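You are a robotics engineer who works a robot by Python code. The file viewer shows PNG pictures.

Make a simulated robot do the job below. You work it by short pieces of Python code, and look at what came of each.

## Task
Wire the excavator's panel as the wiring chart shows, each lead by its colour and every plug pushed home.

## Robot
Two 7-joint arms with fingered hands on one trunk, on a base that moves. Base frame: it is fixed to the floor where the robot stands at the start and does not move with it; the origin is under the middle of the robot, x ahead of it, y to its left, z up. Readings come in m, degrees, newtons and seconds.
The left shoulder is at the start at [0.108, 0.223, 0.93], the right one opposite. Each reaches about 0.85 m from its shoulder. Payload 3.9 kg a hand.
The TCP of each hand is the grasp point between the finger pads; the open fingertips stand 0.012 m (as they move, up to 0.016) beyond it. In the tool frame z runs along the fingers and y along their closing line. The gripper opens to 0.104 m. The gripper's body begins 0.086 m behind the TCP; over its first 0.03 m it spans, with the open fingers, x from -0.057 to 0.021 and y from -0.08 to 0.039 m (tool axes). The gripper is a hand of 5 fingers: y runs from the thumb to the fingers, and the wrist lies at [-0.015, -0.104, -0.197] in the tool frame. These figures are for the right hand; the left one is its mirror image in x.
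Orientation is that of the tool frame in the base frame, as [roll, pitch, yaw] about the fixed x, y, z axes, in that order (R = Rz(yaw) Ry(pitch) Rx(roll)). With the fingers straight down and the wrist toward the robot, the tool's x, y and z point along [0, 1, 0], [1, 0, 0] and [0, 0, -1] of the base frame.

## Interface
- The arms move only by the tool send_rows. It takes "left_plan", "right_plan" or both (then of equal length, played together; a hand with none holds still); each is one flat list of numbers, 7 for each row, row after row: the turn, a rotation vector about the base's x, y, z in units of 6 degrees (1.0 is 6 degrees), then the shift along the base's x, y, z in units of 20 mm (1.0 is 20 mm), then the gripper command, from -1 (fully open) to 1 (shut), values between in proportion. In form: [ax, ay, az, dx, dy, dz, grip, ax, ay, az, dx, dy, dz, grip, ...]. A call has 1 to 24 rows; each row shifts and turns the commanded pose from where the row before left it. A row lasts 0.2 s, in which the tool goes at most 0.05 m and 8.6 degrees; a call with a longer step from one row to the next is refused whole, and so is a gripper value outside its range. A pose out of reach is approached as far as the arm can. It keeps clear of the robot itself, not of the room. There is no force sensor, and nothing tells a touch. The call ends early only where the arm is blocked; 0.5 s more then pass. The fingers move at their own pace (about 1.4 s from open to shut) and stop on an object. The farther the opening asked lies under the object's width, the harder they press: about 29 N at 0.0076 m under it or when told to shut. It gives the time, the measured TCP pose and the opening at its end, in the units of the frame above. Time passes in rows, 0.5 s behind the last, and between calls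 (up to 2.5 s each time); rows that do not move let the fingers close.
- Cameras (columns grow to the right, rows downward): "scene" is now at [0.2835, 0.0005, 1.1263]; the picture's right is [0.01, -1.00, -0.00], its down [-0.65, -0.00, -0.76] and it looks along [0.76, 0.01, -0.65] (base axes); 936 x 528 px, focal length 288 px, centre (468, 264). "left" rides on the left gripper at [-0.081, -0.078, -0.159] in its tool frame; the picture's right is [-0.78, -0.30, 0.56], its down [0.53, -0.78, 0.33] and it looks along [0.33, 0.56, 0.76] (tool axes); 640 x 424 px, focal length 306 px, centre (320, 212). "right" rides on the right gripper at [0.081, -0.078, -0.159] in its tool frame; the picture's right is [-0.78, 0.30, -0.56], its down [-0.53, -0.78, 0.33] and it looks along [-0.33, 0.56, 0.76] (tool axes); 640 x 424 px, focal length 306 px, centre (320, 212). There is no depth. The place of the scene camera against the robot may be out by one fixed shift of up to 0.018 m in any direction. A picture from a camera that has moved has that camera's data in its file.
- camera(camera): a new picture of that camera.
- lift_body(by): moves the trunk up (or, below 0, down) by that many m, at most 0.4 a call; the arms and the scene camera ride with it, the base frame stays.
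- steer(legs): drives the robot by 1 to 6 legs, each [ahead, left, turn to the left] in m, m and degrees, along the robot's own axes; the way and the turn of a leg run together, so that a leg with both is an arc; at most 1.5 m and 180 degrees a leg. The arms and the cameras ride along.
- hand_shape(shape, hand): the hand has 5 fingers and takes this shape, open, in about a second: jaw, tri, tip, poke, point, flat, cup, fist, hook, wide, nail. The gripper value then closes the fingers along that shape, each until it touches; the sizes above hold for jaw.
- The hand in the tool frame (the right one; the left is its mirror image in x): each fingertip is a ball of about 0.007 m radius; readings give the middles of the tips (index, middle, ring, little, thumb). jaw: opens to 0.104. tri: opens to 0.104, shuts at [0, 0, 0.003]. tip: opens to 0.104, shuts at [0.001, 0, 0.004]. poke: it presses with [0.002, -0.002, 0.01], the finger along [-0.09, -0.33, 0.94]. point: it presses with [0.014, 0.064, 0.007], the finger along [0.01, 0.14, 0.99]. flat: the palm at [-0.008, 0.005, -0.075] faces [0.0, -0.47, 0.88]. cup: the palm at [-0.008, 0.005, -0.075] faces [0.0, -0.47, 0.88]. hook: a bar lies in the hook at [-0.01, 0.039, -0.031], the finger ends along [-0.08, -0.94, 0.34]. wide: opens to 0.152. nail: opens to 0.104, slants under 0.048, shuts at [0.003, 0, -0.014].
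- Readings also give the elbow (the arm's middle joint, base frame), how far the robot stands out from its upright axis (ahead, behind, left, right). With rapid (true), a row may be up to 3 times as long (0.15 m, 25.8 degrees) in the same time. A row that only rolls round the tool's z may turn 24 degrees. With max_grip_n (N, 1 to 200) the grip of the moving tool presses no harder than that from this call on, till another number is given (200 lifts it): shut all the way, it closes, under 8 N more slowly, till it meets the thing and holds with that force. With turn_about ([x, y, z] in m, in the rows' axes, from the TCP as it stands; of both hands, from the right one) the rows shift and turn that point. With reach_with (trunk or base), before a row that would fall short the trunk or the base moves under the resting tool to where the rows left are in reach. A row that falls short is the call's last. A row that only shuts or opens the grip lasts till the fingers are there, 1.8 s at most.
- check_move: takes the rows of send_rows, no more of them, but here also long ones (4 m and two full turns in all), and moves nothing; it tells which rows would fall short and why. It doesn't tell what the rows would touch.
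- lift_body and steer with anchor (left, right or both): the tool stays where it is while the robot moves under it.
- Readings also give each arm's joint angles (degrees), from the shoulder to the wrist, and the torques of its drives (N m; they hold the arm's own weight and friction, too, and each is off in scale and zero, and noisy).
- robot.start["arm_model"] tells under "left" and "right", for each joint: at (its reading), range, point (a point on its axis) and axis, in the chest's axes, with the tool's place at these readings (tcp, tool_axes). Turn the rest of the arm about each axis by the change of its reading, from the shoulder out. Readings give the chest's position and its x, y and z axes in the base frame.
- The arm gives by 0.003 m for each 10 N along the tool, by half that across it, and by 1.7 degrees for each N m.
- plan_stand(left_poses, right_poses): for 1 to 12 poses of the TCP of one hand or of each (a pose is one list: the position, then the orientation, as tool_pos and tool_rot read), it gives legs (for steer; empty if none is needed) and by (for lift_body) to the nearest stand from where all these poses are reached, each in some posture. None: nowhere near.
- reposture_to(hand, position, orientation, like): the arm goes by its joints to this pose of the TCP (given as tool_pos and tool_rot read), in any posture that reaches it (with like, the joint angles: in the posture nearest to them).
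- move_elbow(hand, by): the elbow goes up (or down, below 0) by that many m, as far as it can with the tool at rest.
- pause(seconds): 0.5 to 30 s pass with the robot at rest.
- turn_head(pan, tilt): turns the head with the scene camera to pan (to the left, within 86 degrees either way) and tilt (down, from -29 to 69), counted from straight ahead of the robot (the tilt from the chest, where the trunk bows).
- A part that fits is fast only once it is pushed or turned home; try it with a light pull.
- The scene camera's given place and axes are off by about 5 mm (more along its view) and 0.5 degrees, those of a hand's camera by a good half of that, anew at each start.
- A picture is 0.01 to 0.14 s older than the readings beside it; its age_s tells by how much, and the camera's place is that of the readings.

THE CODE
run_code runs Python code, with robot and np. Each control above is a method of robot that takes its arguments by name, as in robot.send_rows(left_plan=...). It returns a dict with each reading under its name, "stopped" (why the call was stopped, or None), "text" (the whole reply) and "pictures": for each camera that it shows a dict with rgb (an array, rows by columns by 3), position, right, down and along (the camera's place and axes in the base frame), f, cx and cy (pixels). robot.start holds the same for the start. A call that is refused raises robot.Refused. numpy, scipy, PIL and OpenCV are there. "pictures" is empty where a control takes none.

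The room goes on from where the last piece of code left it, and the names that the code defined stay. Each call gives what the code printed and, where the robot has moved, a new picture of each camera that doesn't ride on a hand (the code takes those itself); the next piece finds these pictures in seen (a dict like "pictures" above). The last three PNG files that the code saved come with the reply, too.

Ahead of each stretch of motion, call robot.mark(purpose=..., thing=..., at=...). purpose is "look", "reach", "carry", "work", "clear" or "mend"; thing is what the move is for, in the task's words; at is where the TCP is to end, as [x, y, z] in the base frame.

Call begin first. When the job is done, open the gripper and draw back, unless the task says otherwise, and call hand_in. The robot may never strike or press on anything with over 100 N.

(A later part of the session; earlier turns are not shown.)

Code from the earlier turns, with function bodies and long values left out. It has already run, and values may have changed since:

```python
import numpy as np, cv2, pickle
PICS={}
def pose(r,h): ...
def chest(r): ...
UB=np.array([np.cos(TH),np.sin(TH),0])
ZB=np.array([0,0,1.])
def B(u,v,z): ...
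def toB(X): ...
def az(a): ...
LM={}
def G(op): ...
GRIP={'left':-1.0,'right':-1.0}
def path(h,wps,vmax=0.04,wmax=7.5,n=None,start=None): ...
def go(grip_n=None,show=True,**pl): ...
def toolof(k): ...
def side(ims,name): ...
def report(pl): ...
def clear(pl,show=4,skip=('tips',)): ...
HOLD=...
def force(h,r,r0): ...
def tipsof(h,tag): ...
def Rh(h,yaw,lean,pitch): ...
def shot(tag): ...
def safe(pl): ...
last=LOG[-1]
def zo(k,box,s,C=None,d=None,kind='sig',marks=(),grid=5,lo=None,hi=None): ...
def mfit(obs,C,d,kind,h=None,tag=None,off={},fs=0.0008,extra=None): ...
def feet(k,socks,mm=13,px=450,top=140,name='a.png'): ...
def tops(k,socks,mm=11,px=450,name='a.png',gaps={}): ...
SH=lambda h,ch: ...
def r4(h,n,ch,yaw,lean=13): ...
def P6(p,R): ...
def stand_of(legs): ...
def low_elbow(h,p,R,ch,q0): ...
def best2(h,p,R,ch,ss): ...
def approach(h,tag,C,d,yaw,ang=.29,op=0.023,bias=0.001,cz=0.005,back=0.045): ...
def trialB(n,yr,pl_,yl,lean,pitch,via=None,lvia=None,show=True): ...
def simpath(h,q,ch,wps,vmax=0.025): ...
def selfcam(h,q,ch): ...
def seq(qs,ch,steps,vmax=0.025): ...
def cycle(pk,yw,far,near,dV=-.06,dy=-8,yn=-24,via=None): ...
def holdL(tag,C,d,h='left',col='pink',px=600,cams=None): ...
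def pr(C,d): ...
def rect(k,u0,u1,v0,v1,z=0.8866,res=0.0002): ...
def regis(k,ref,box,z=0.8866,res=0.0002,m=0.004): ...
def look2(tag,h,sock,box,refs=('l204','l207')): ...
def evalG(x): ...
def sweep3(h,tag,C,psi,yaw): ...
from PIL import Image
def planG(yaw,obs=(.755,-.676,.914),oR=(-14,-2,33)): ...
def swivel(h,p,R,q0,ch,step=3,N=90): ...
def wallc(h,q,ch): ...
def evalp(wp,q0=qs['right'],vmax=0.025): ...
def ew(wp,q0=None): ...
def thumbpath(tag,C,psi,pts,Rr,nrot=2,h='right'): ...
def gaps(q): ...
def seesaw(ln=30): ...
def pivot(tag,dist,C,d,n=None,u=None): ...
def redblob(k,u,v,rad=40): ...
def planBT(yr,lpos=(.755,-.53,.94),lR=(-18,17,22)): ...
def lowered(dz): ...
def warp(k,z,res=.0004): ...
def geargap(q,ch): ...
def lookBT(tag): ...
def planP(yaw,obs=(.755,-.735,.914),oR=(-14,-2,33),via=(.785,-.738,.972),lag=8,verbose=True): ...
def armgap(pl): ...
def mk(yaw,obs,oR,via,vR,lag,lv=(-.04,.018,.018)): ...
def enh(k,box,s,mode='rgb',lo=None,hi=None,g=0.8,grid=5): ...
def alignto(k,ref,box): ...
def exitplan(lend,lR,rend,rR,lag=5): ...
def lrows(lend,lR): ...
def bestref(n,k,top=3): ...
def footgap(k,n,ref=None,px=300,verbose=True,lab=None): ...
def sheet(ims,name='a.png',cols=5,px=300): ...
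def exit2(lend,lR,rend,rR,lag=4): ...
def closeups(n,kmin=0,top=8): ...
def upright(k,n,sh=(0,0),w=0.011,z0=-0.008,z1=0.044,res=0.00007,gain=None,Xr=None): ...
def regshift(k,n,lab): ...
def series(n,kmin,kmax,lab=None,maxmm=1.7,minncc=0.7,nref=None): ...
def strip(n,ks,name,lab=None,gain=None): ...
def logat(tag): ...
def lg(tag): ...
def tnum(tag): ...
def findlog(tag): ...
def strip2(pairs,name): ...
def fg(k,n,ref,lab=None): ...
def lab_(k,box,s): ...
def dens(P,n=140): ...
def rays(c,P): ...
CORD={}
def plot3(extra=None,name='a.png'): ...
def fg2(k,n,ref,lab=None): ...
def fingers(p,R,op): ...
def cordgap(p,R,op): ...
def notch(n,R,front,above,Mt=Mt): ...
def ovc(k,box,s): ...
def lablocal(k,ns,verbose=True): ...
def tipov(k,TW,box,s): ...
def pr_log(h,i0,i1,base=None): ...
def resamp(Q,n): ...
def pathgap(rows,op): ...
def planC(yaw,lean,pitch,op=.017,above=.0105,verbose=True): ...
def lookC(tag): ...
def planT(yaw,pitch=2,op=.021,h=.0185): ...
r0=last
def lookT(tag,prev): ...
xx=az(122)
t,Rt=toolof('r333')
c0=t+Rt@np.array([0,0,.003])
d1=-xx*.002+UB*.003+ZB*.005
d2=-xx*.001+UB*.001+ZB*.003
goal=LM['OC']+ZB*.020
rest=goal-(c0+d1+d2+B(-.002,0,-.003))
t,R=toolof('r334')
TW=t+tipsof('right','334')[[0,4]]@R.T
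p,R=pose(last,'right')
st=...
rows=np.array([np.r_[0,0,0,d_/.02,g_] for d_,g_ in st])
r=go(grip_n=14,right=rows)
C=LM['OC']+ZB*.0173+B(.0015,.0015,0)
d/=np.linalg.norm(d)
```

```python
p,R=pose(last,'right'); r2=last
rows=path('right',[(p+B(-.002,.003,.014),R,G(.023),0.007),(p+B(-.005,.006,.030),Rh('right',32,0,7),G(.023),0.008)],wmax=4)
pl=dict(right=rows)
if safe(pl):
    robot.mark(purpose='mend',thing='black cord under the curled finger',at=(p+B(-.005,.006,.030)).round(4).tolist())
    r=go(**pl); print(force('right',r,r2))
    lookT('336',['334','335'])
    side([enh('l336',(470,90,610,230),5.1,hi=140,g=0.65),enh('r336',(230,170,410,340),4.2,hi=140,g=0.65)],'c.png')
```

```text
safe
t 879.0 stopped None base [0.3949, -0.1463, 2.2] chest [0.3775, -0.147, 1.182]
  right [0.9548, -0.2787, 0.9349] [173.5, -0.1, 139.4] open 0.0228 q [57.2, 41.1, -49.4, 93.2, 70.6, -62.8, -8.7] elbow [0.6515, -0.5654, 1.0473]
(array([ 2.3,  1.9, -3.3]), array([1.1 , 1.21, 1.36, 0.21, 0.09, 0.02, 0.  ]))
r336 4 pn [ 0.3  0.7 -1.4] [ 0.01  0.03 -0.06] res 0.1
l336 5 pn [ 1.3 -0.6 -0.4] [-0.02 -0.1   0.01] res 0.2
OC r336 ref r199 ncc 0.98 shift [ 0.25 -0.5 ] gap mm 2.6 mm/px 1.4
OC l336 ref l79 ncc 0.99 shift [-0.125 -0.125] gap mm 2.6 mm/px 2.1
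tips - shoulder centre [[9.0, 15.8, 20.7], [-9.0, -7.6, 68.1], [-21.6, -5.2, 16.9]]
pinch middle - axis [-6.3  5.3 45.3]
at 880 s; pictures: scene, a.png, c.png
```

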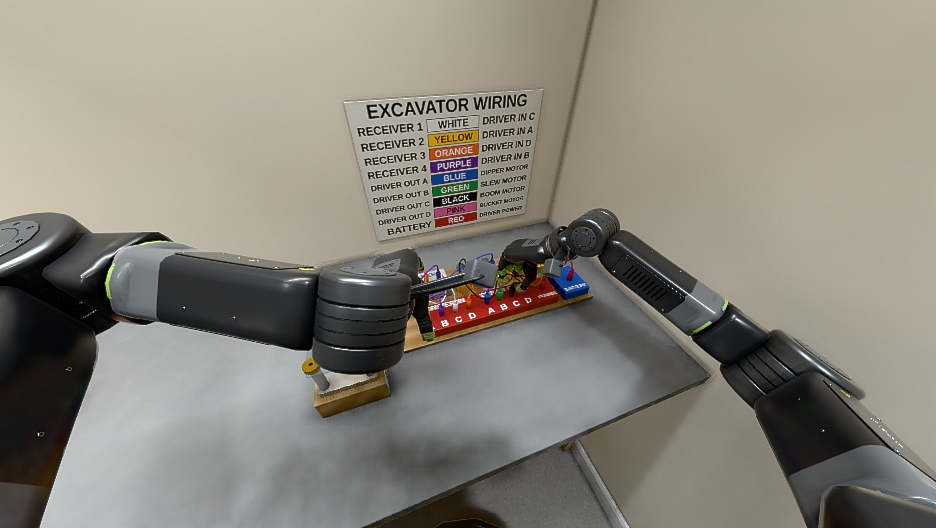

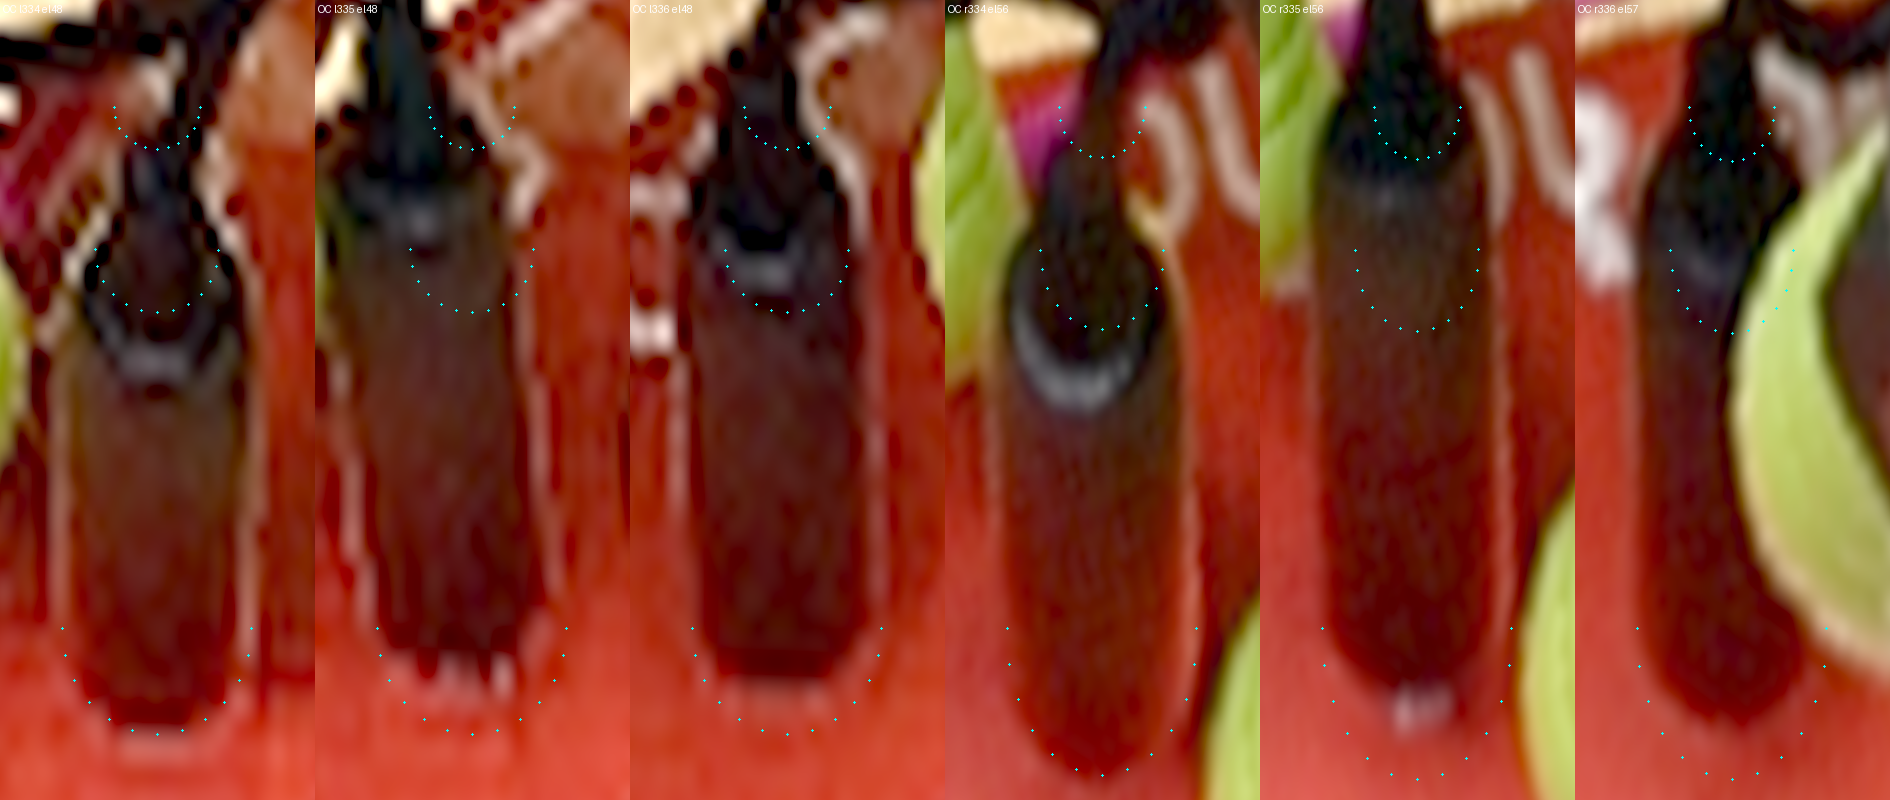

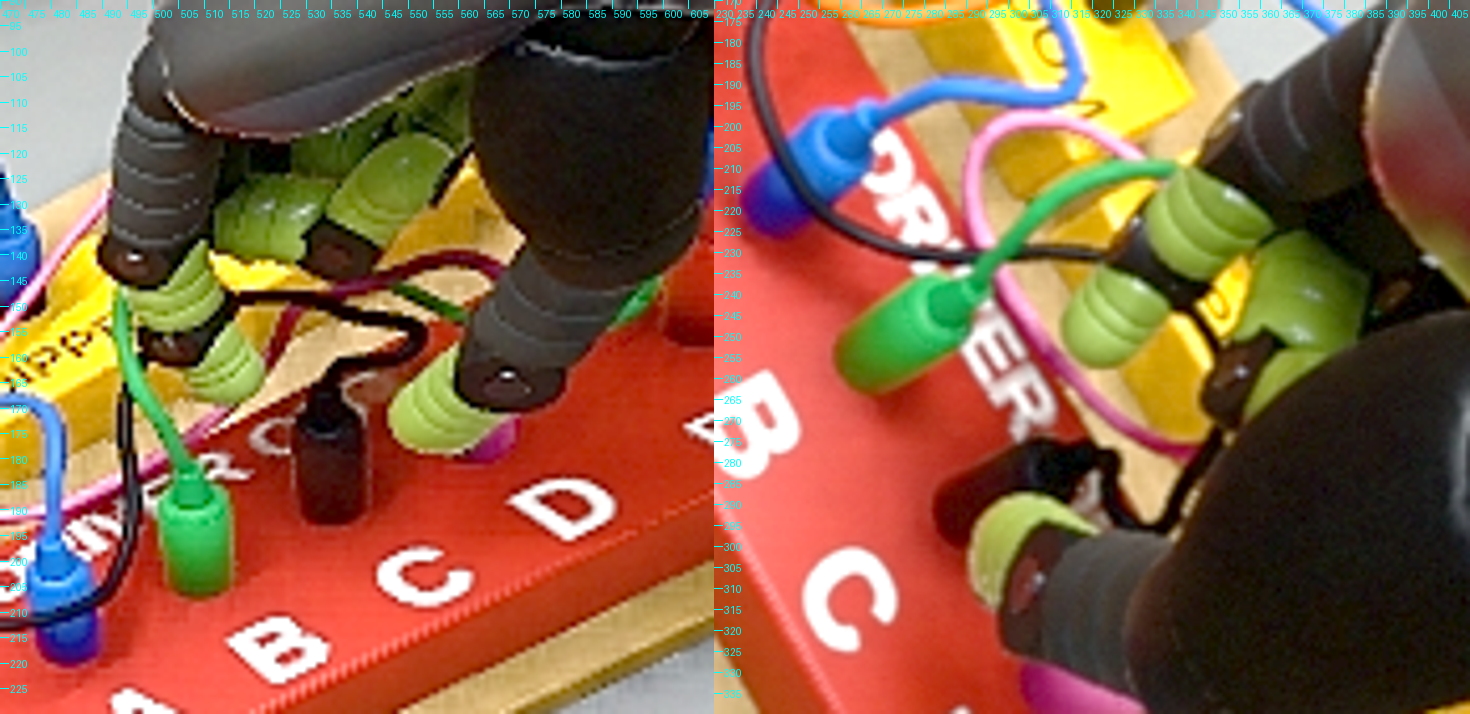

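```python
import inspect
shot('340')
Image.fromarray(PICS['s340']['rgb']).resize((1872,1056),Image.BICUBIC).save('a.png')
Image.fromarray(PICS['r340']['rgb']).resize((1600,1060),Image.BICUBIC).save('b.png')
Image.fromarray(PICS['l340']['rgb']).resize((1600,1060),Image.BICUBIC).save('c.png')
print(toB(pose(last,'right')[0]), last['right_fingertips'], GRIP)
```

```text
[ 0.8278 -0.5515  0.9349] [[0.0008, 0.0178, 0.0032], [-0.0093, -0.0044, -0.0471], [-0.0245, -0.0068, -0.0555], [-0.036, -0.0085, -0.0618], [-0.0007, -0.0195, 0.0028]] {'left': -1.0, 'right': 0.5576923076923077}
at 882 s; pictures: a.png, b.png, c.png
```

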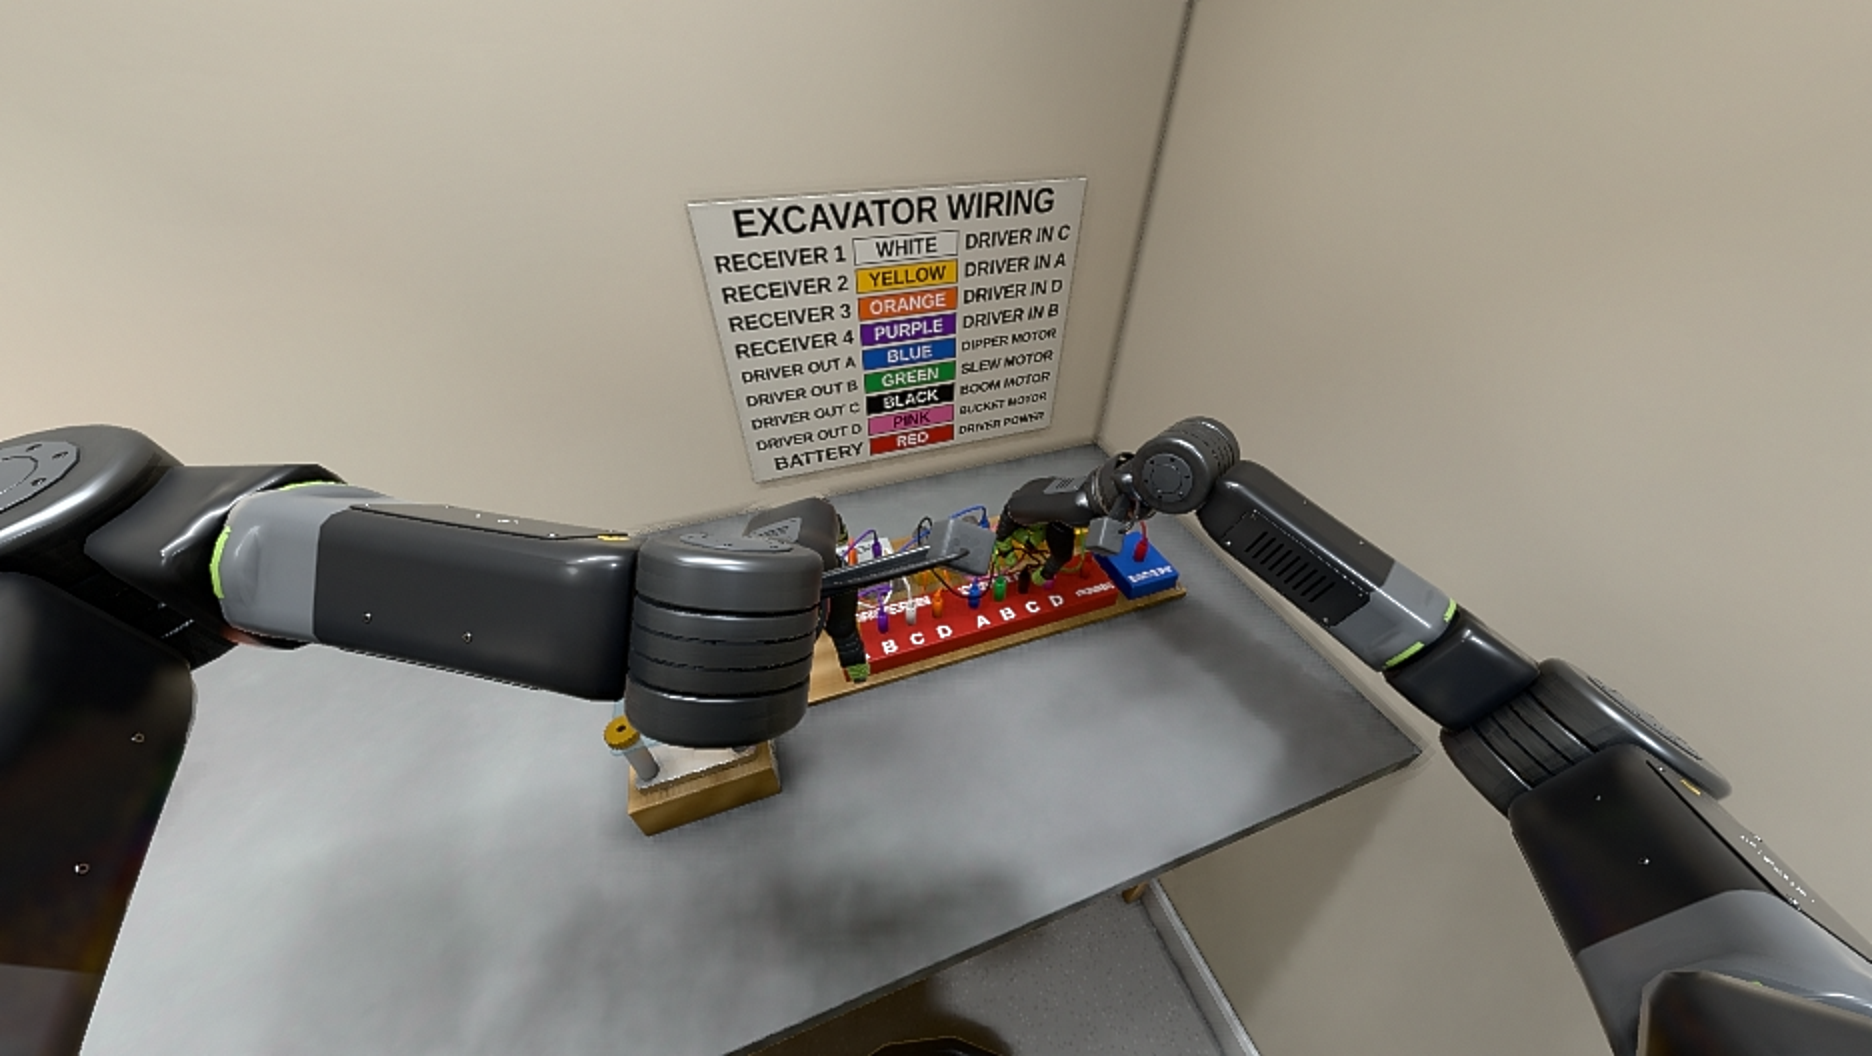

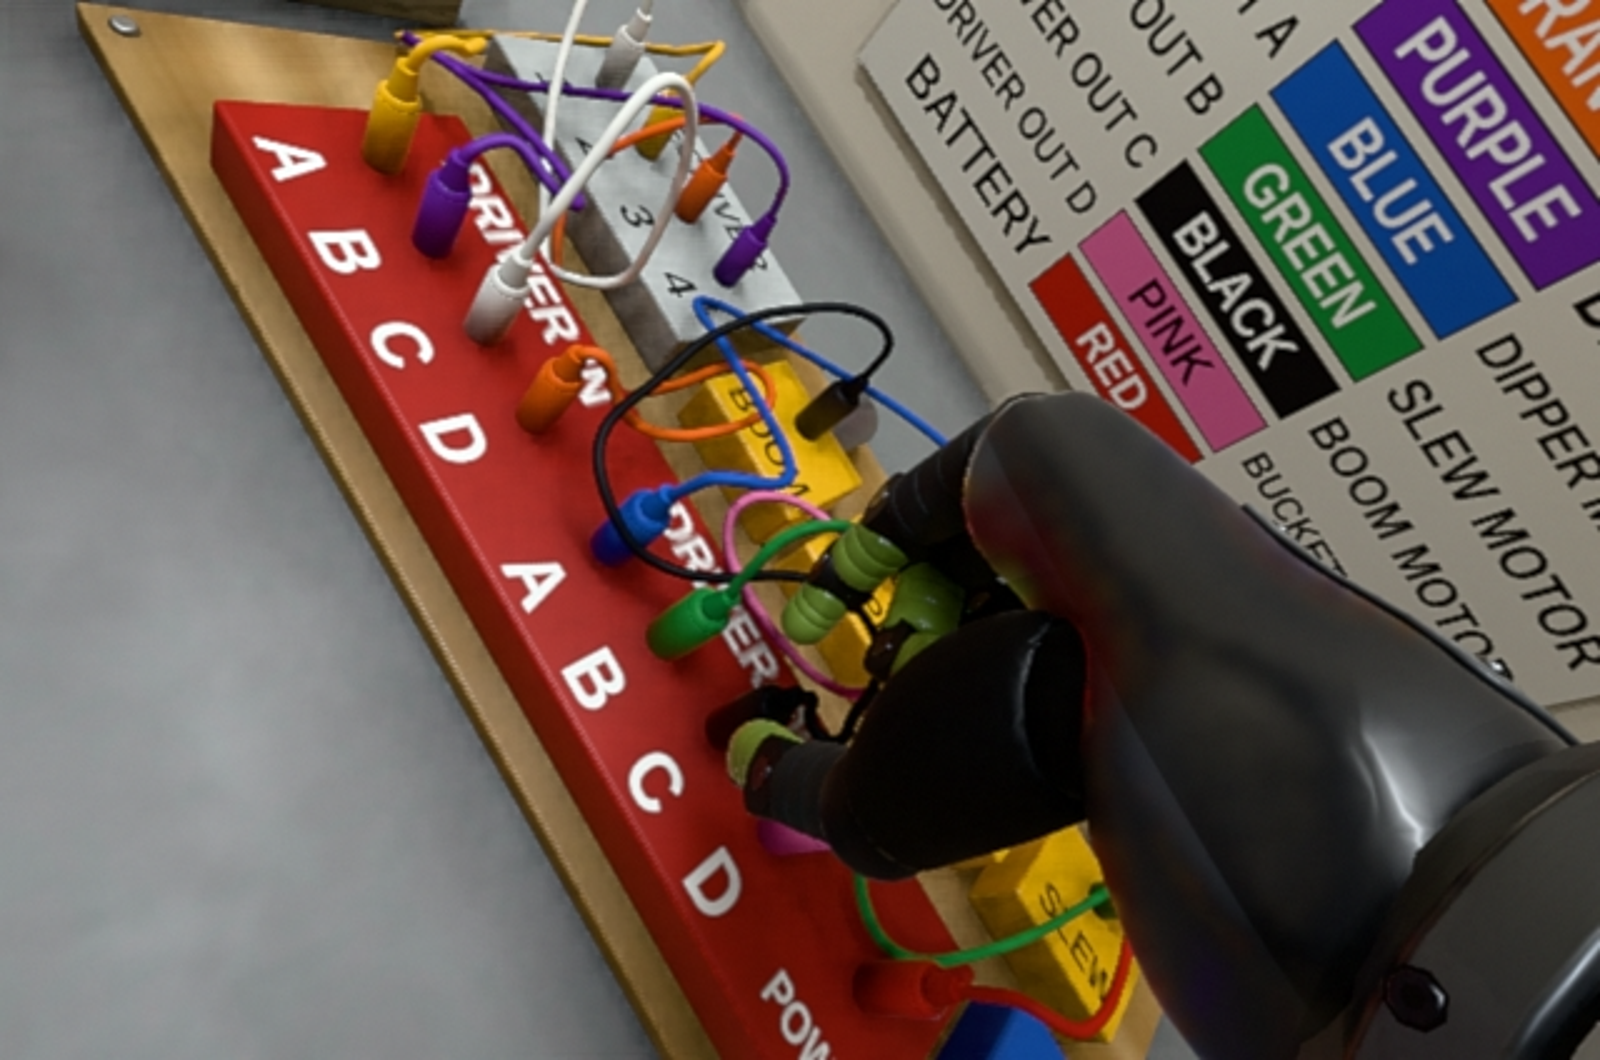

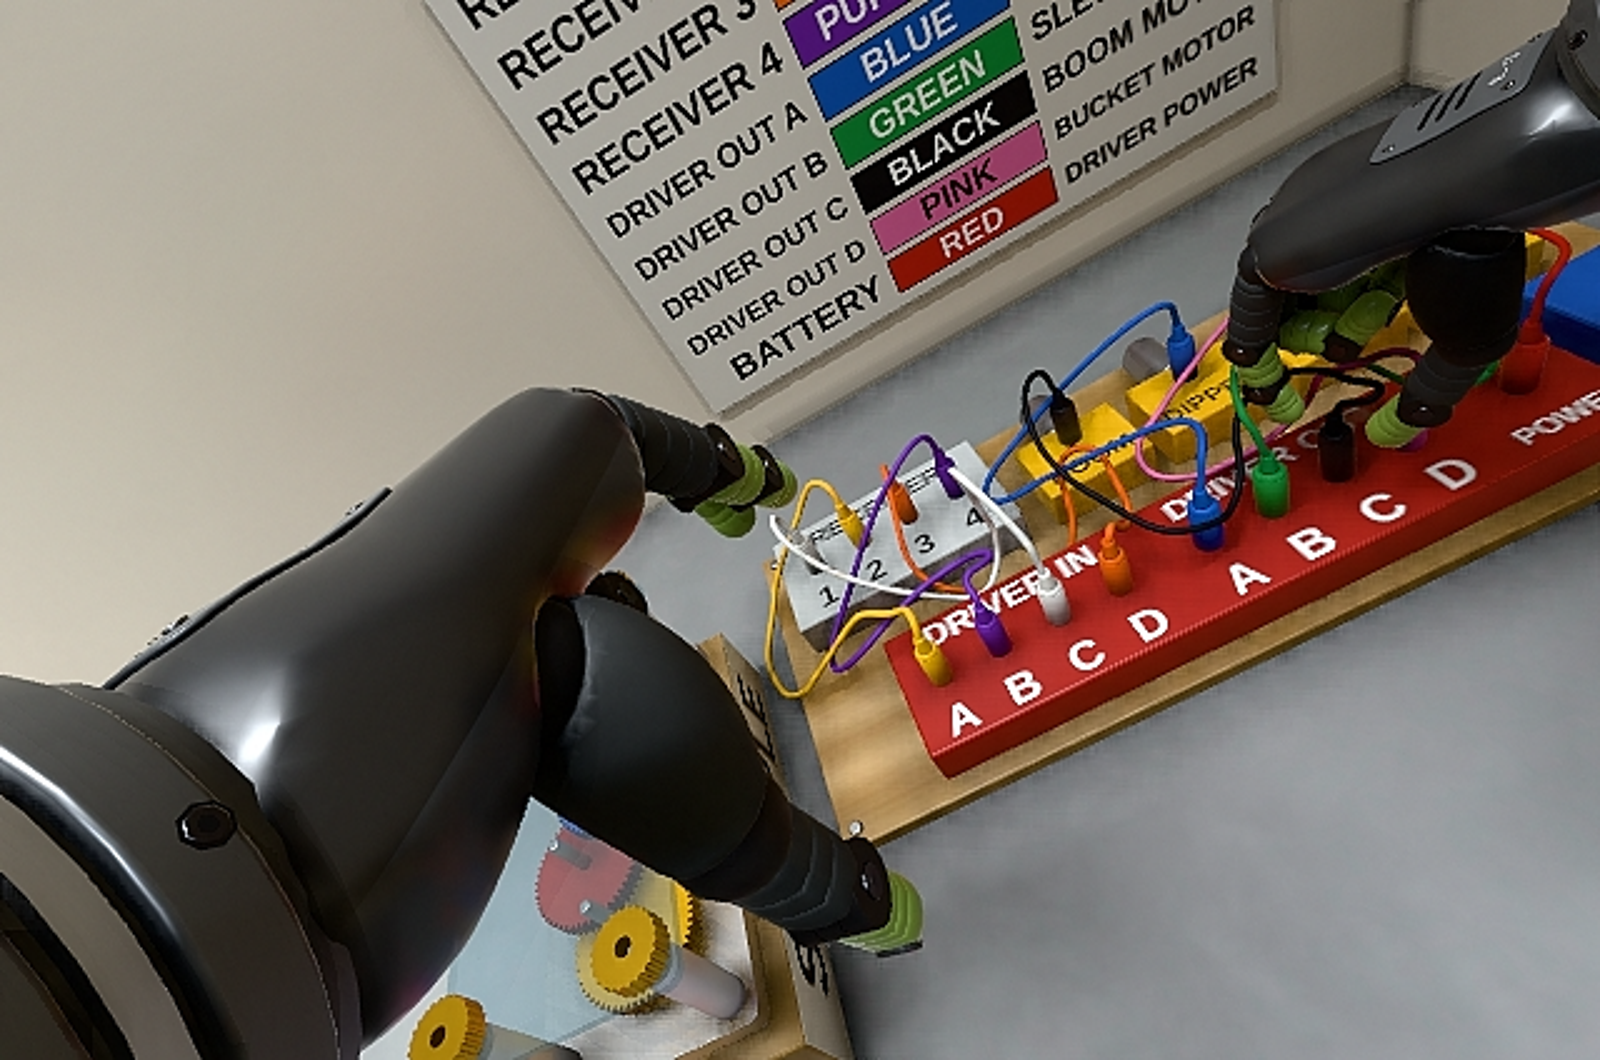

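```python
side([enh('r340',(225,170,385,330),5,g=0.55),enh('l340',(460,110,600,230),6,g=0.55)],'a.png')
side([enh('s340',(470,240,560,310),12,g=0.6)],'b.png')
```

```text
at 882 s; pictures: a.png, b.png
```

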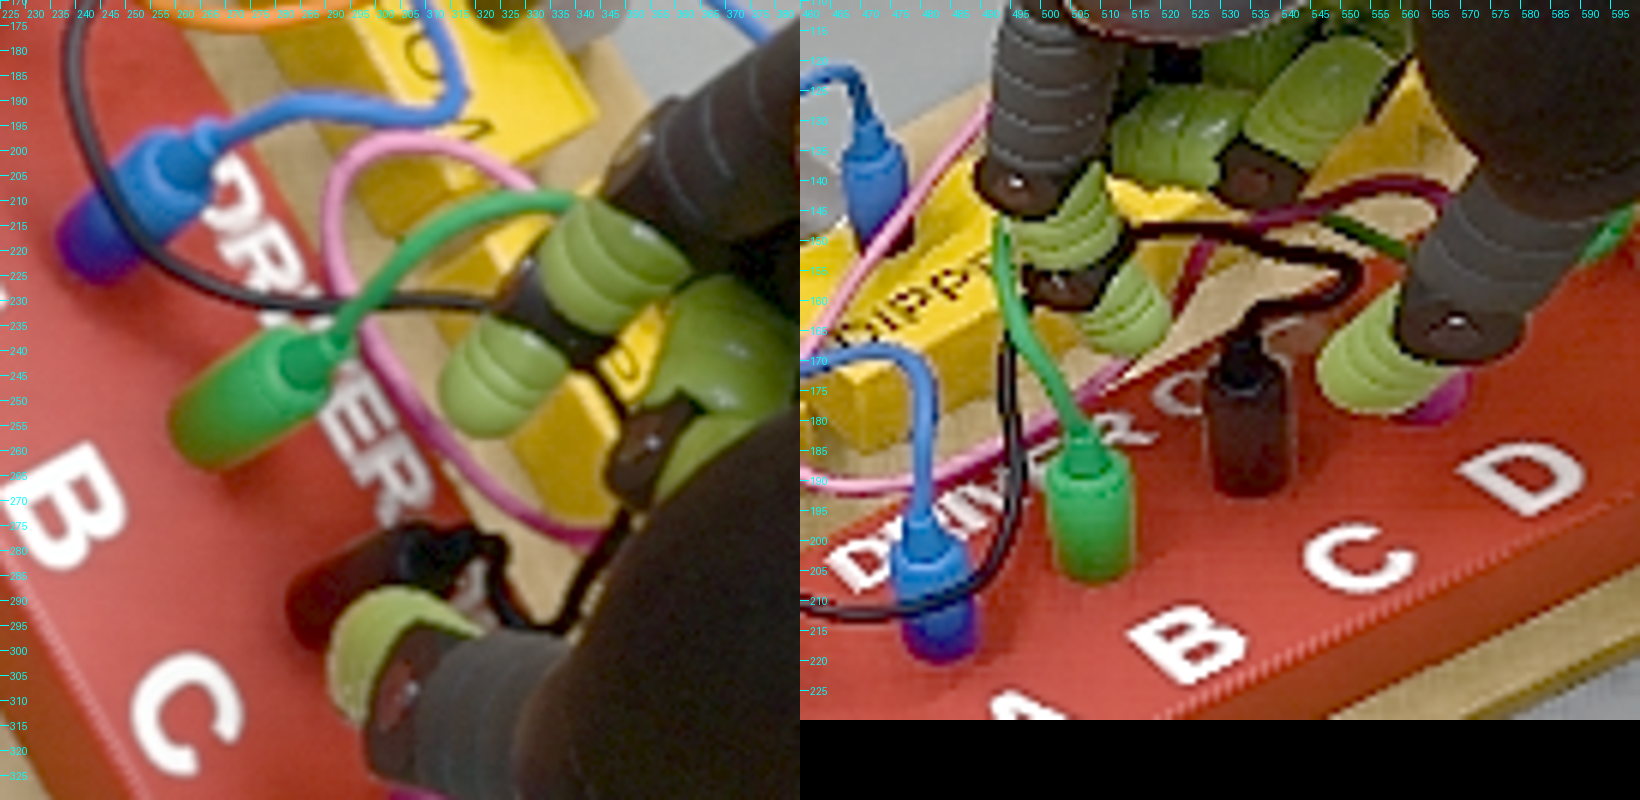

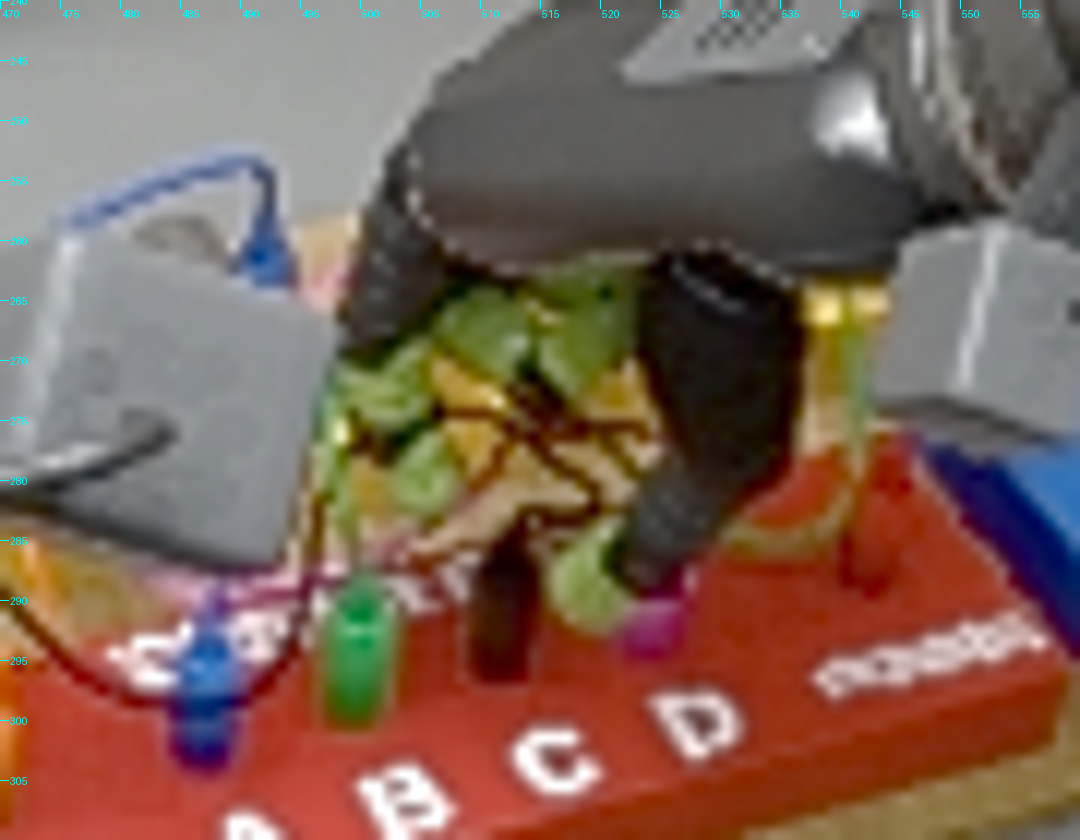

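```python
for c_,Q in CORD.items():
    q=toB(Q); print(c_,len(q),'top',q[q[:,2].argmax()].round(3)); print(q[::max(1,len(q)//10)].round(3).tolist())
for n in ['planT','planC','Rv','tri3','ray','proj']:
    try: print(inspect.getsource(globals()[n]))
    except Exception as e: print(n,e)
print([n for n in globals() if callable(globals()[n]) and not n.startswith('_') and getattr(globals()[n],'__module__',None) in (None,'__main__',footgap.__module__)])
print(HOLD)
```

```text
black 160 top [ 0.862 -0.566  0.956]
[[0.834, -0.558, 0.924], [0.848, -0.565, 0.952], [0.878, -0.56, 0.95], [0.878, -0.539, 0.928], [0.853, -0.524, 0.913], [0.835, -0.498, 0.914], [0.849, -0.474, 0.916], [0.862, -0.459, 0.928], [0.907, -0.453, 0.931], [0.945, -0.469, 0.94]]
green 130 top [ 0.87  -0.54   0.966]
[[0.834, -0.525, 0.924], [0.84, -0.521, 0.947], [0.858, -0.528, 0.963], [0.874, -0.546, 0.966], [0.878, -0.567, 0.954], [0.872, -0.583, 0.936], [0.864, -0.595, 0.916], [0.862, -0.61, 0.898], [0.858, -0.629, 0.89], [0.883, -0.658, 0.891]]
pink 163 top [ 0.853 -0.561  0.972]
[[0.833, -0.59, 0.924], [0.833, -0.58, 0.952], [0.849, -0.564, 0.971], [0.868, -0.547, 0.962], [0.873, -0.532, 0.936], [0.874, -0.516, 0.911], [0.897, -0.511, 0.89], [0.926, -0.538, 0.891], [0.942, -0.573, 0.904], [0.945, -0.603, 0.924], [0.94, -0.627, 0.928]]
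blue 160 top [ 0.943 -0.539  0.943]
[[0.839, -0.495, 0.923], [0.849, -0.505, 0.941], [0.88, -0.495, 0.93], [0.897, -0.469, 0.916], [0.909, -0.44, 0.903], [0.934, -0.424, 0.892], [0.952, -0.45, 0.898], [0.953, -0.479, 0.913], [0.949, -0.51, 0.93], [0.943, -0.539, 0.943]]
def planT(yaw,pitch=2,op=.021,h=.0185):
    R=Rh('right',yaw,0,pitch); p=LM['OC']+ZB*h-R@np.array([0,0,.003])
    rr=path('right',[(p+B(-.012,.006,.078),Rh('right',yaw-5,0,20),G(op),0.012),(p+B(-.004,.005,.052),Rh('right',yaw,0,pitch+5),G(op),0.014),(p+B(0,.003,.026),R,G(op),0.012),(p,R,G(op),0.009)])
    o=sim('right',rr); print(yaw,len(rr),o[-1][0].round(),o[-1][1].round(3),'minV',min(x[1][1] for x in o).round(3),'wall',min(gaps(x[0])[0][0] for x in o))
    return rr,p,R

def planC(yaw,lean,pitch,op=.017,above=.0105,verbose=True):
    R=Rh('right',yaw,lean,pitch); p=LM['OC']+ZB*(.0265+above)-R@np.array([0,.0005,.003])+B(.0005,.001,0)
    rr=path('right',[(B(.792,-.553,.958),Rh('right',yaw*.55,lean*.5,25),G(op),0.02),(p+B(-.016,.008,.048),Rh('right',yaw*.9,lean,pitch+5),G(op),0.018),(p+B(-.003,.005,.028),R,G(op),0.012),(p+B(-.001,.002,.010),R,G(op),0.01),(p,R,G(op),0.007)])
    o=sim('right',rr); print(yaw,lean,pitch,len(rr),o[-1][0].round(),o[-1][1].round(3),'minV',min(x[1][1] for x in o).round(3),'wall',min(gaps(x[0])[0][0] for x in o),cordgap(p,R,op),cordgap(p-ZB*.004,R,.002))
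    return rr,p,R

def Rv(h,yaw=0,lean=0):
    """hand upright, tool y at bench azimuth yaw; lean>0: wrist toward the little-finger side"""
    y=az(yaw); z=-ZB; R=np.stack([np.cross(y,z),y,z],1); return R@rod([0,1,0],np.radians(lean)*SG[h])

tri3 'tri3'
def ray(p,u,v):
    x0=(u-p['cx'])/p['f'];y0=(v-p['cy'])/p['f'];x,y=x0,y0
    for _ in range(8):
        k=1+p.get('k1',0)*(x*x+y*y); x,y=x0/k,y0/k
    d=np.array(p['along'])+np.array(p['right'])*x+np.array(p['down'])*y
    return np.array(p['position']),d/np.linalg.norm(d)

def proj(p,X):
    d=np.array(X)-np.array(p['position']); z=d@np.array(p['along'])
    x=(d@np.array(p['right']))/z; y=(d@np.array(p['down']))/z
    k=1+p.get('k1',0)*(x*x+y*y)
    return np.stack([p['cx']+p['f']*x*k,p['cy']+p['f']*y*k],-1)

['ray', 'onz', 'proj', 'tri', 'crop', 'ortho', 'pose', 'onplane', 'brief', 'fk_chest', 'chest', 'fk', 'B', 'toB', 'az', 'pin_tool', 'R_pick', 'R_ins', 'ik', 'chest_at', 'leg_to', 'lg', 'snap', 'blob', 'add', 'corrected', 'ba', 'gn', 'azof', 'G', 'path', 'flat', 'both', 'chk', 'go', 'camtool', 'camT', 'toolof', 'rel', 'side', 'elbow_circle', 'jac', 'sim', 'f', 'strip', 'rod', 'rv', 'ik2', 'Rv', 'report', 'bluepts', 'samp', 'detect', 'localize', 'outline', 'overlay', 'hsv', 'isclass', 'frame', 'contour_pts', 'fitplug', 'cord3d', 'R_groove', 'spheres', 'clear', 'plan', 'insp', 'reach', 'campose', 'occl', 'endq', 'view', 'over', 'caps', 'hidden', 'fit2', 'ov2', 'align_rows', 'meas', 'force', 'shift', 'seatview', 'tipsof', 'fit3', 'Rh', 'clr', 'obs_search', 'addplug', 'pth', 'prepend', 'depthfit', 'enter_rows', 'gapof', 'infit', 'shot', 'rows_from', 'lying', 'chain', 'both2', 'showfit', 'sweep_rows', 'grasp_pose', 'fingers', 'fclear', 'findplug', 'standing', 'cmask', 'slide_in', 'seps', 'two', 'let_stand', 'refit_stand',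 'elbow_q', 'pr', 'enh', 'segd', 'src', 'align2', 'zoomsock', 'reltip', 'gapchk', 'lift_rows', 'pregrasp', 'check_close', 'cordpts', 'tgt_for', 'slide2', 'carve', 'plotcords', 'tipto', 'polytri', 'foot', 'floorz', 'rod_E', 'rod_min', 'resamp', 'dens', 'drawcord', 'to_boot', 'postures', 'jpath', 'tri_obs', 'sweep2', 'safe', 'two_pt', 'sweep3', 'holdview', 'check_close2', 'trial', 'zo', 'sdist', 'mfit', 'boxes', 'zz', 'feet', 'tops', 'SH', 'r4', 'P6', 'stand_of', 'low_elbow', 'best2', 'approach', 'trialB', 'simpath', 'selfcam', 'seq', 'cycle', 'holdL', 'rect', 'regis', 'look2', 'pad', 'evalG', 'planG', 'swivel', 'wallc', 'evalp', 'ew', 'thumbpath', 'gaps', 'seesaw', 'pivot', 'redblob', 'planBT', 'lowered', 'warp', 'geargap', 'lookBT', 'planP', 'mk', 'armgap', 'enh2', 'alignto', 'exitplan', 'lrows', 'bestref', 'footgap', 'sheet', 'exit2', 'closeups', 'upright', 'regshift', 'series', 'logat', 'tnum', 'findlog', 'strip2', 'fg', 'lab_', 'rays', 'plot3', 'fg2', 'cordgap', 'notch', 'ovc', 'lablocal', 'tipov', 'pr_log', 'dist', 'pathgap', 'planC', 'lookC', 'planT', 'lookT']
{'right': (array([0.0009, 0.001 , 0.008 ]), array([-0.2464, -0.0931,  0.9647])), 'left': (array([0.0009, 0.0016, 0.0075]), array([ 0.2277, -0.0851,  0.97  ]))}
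at 882 s; pictures: none, as the robot has not moved
```

```python
ch=chest(last)
p0,R0=pose(last,'right')
pe=B(.818,-.551,.992)
rr=path('right',[(p0+B(-.003,0,.022),Rh('right',32,0,9),G(.023),0.012),(pe,Rh('right',30,0,14),G(.03),0.016)])
pl=dict(right=rr); report(pl); clear(pl)
if safe(pl):
    robot.mark(purpose='mend',thing='black plug in DRIVER OUT C',at=pe.tolist())
    go(**pl); shot('341')
    side([enh('r341',(160,120,400,360),3,g=0.6),enh('l341',(400,60,620,240),4,g=0.6)],'a.png')
```

```text
right 6 q [ 57.  46. -45. 101.  72. -61.  -4.] elbow end [ 0.43 -0.75  1.06] minV -0.748 minZ 1.046 wrist [ 0.69 -0.64  1.16] err 0.0 margin 43.0
[(-0.007, 'r:pOC', 0, 'tips'), (0.002, 'r:pOB', 0, 'tips'), (0.017, 'r:pOD', 0, 'tips'), (0.029, 'r:wallR', 5, 'elbow')]
safe
t 886.0 stopped None base [0.3949, -0.1463, 2.2] chest [0.3772, -0.1472, 1.182]
  right [0.9476, -0.2828, 0.9919] [165.8, 0.5, 137.5] open 0.0295 q [56.7, 45.5, -44.5, 101.2, 71.2, -60.4, -3.9] elbow [0.6357, -0.5861, 1.0558]
at 887 s; pictures: scene, a.png
```

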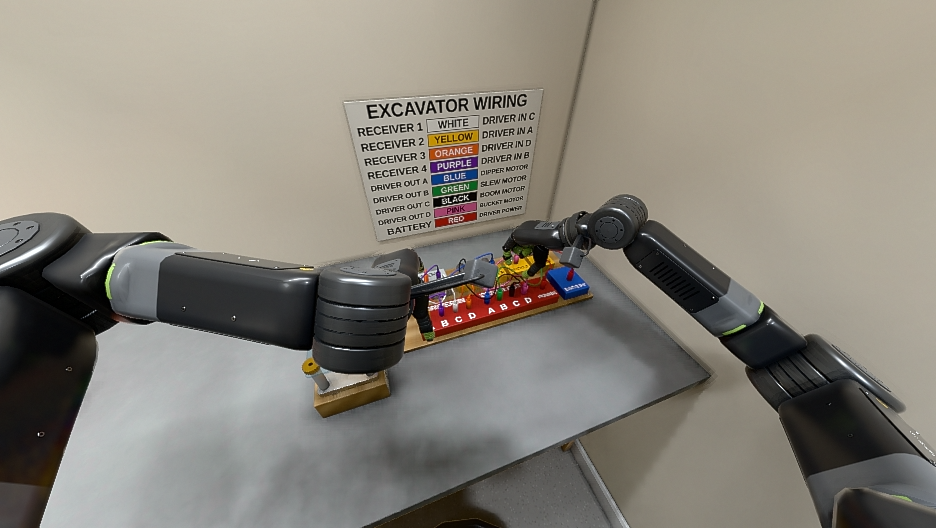

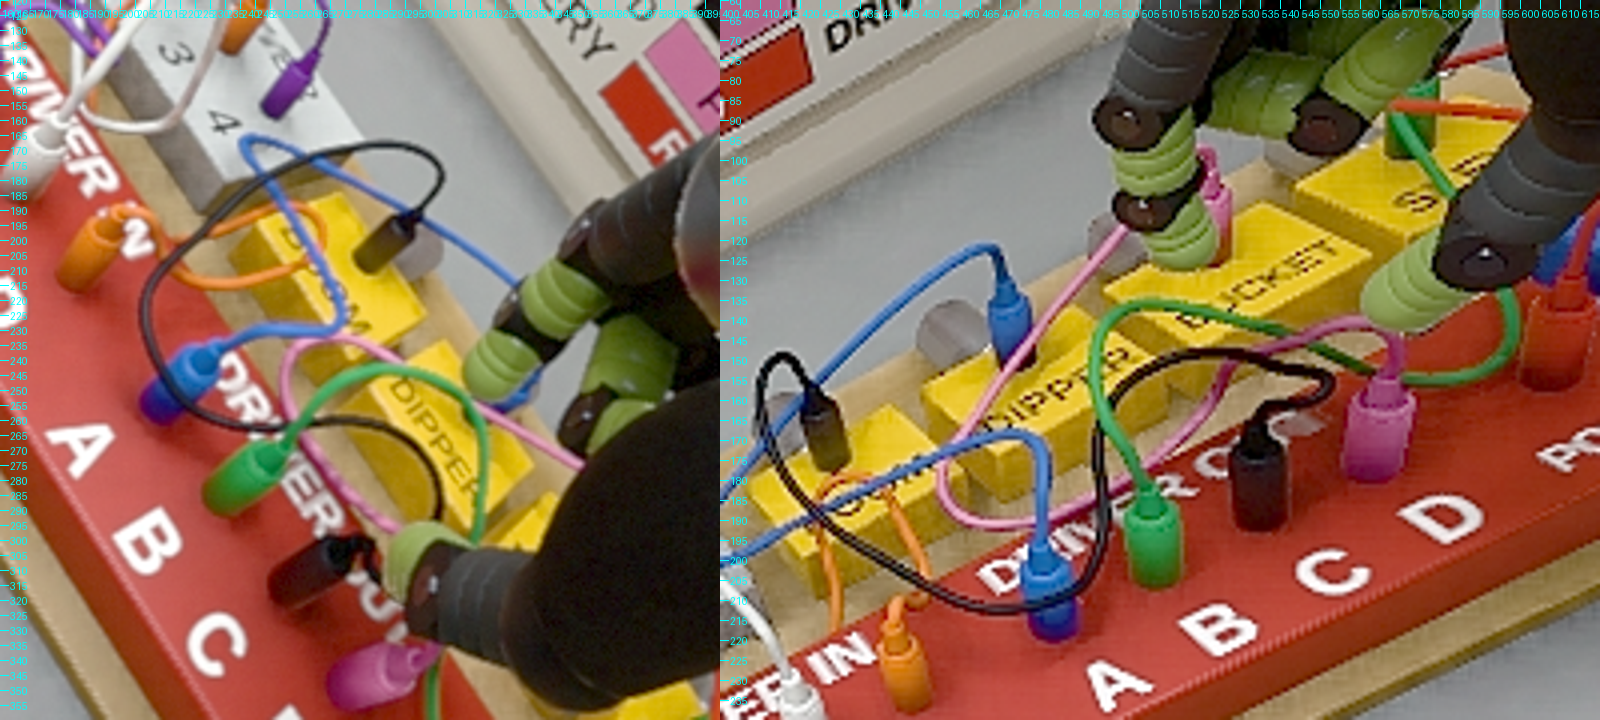

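```python
enh('l341',(470,120,590,220),12,g=0.6).save('a.png'); enh('r341',(195,220,325,350),9,g=0.6).save('b.png')
```

```text
at 887 s; pictures: a.png, b.png
```

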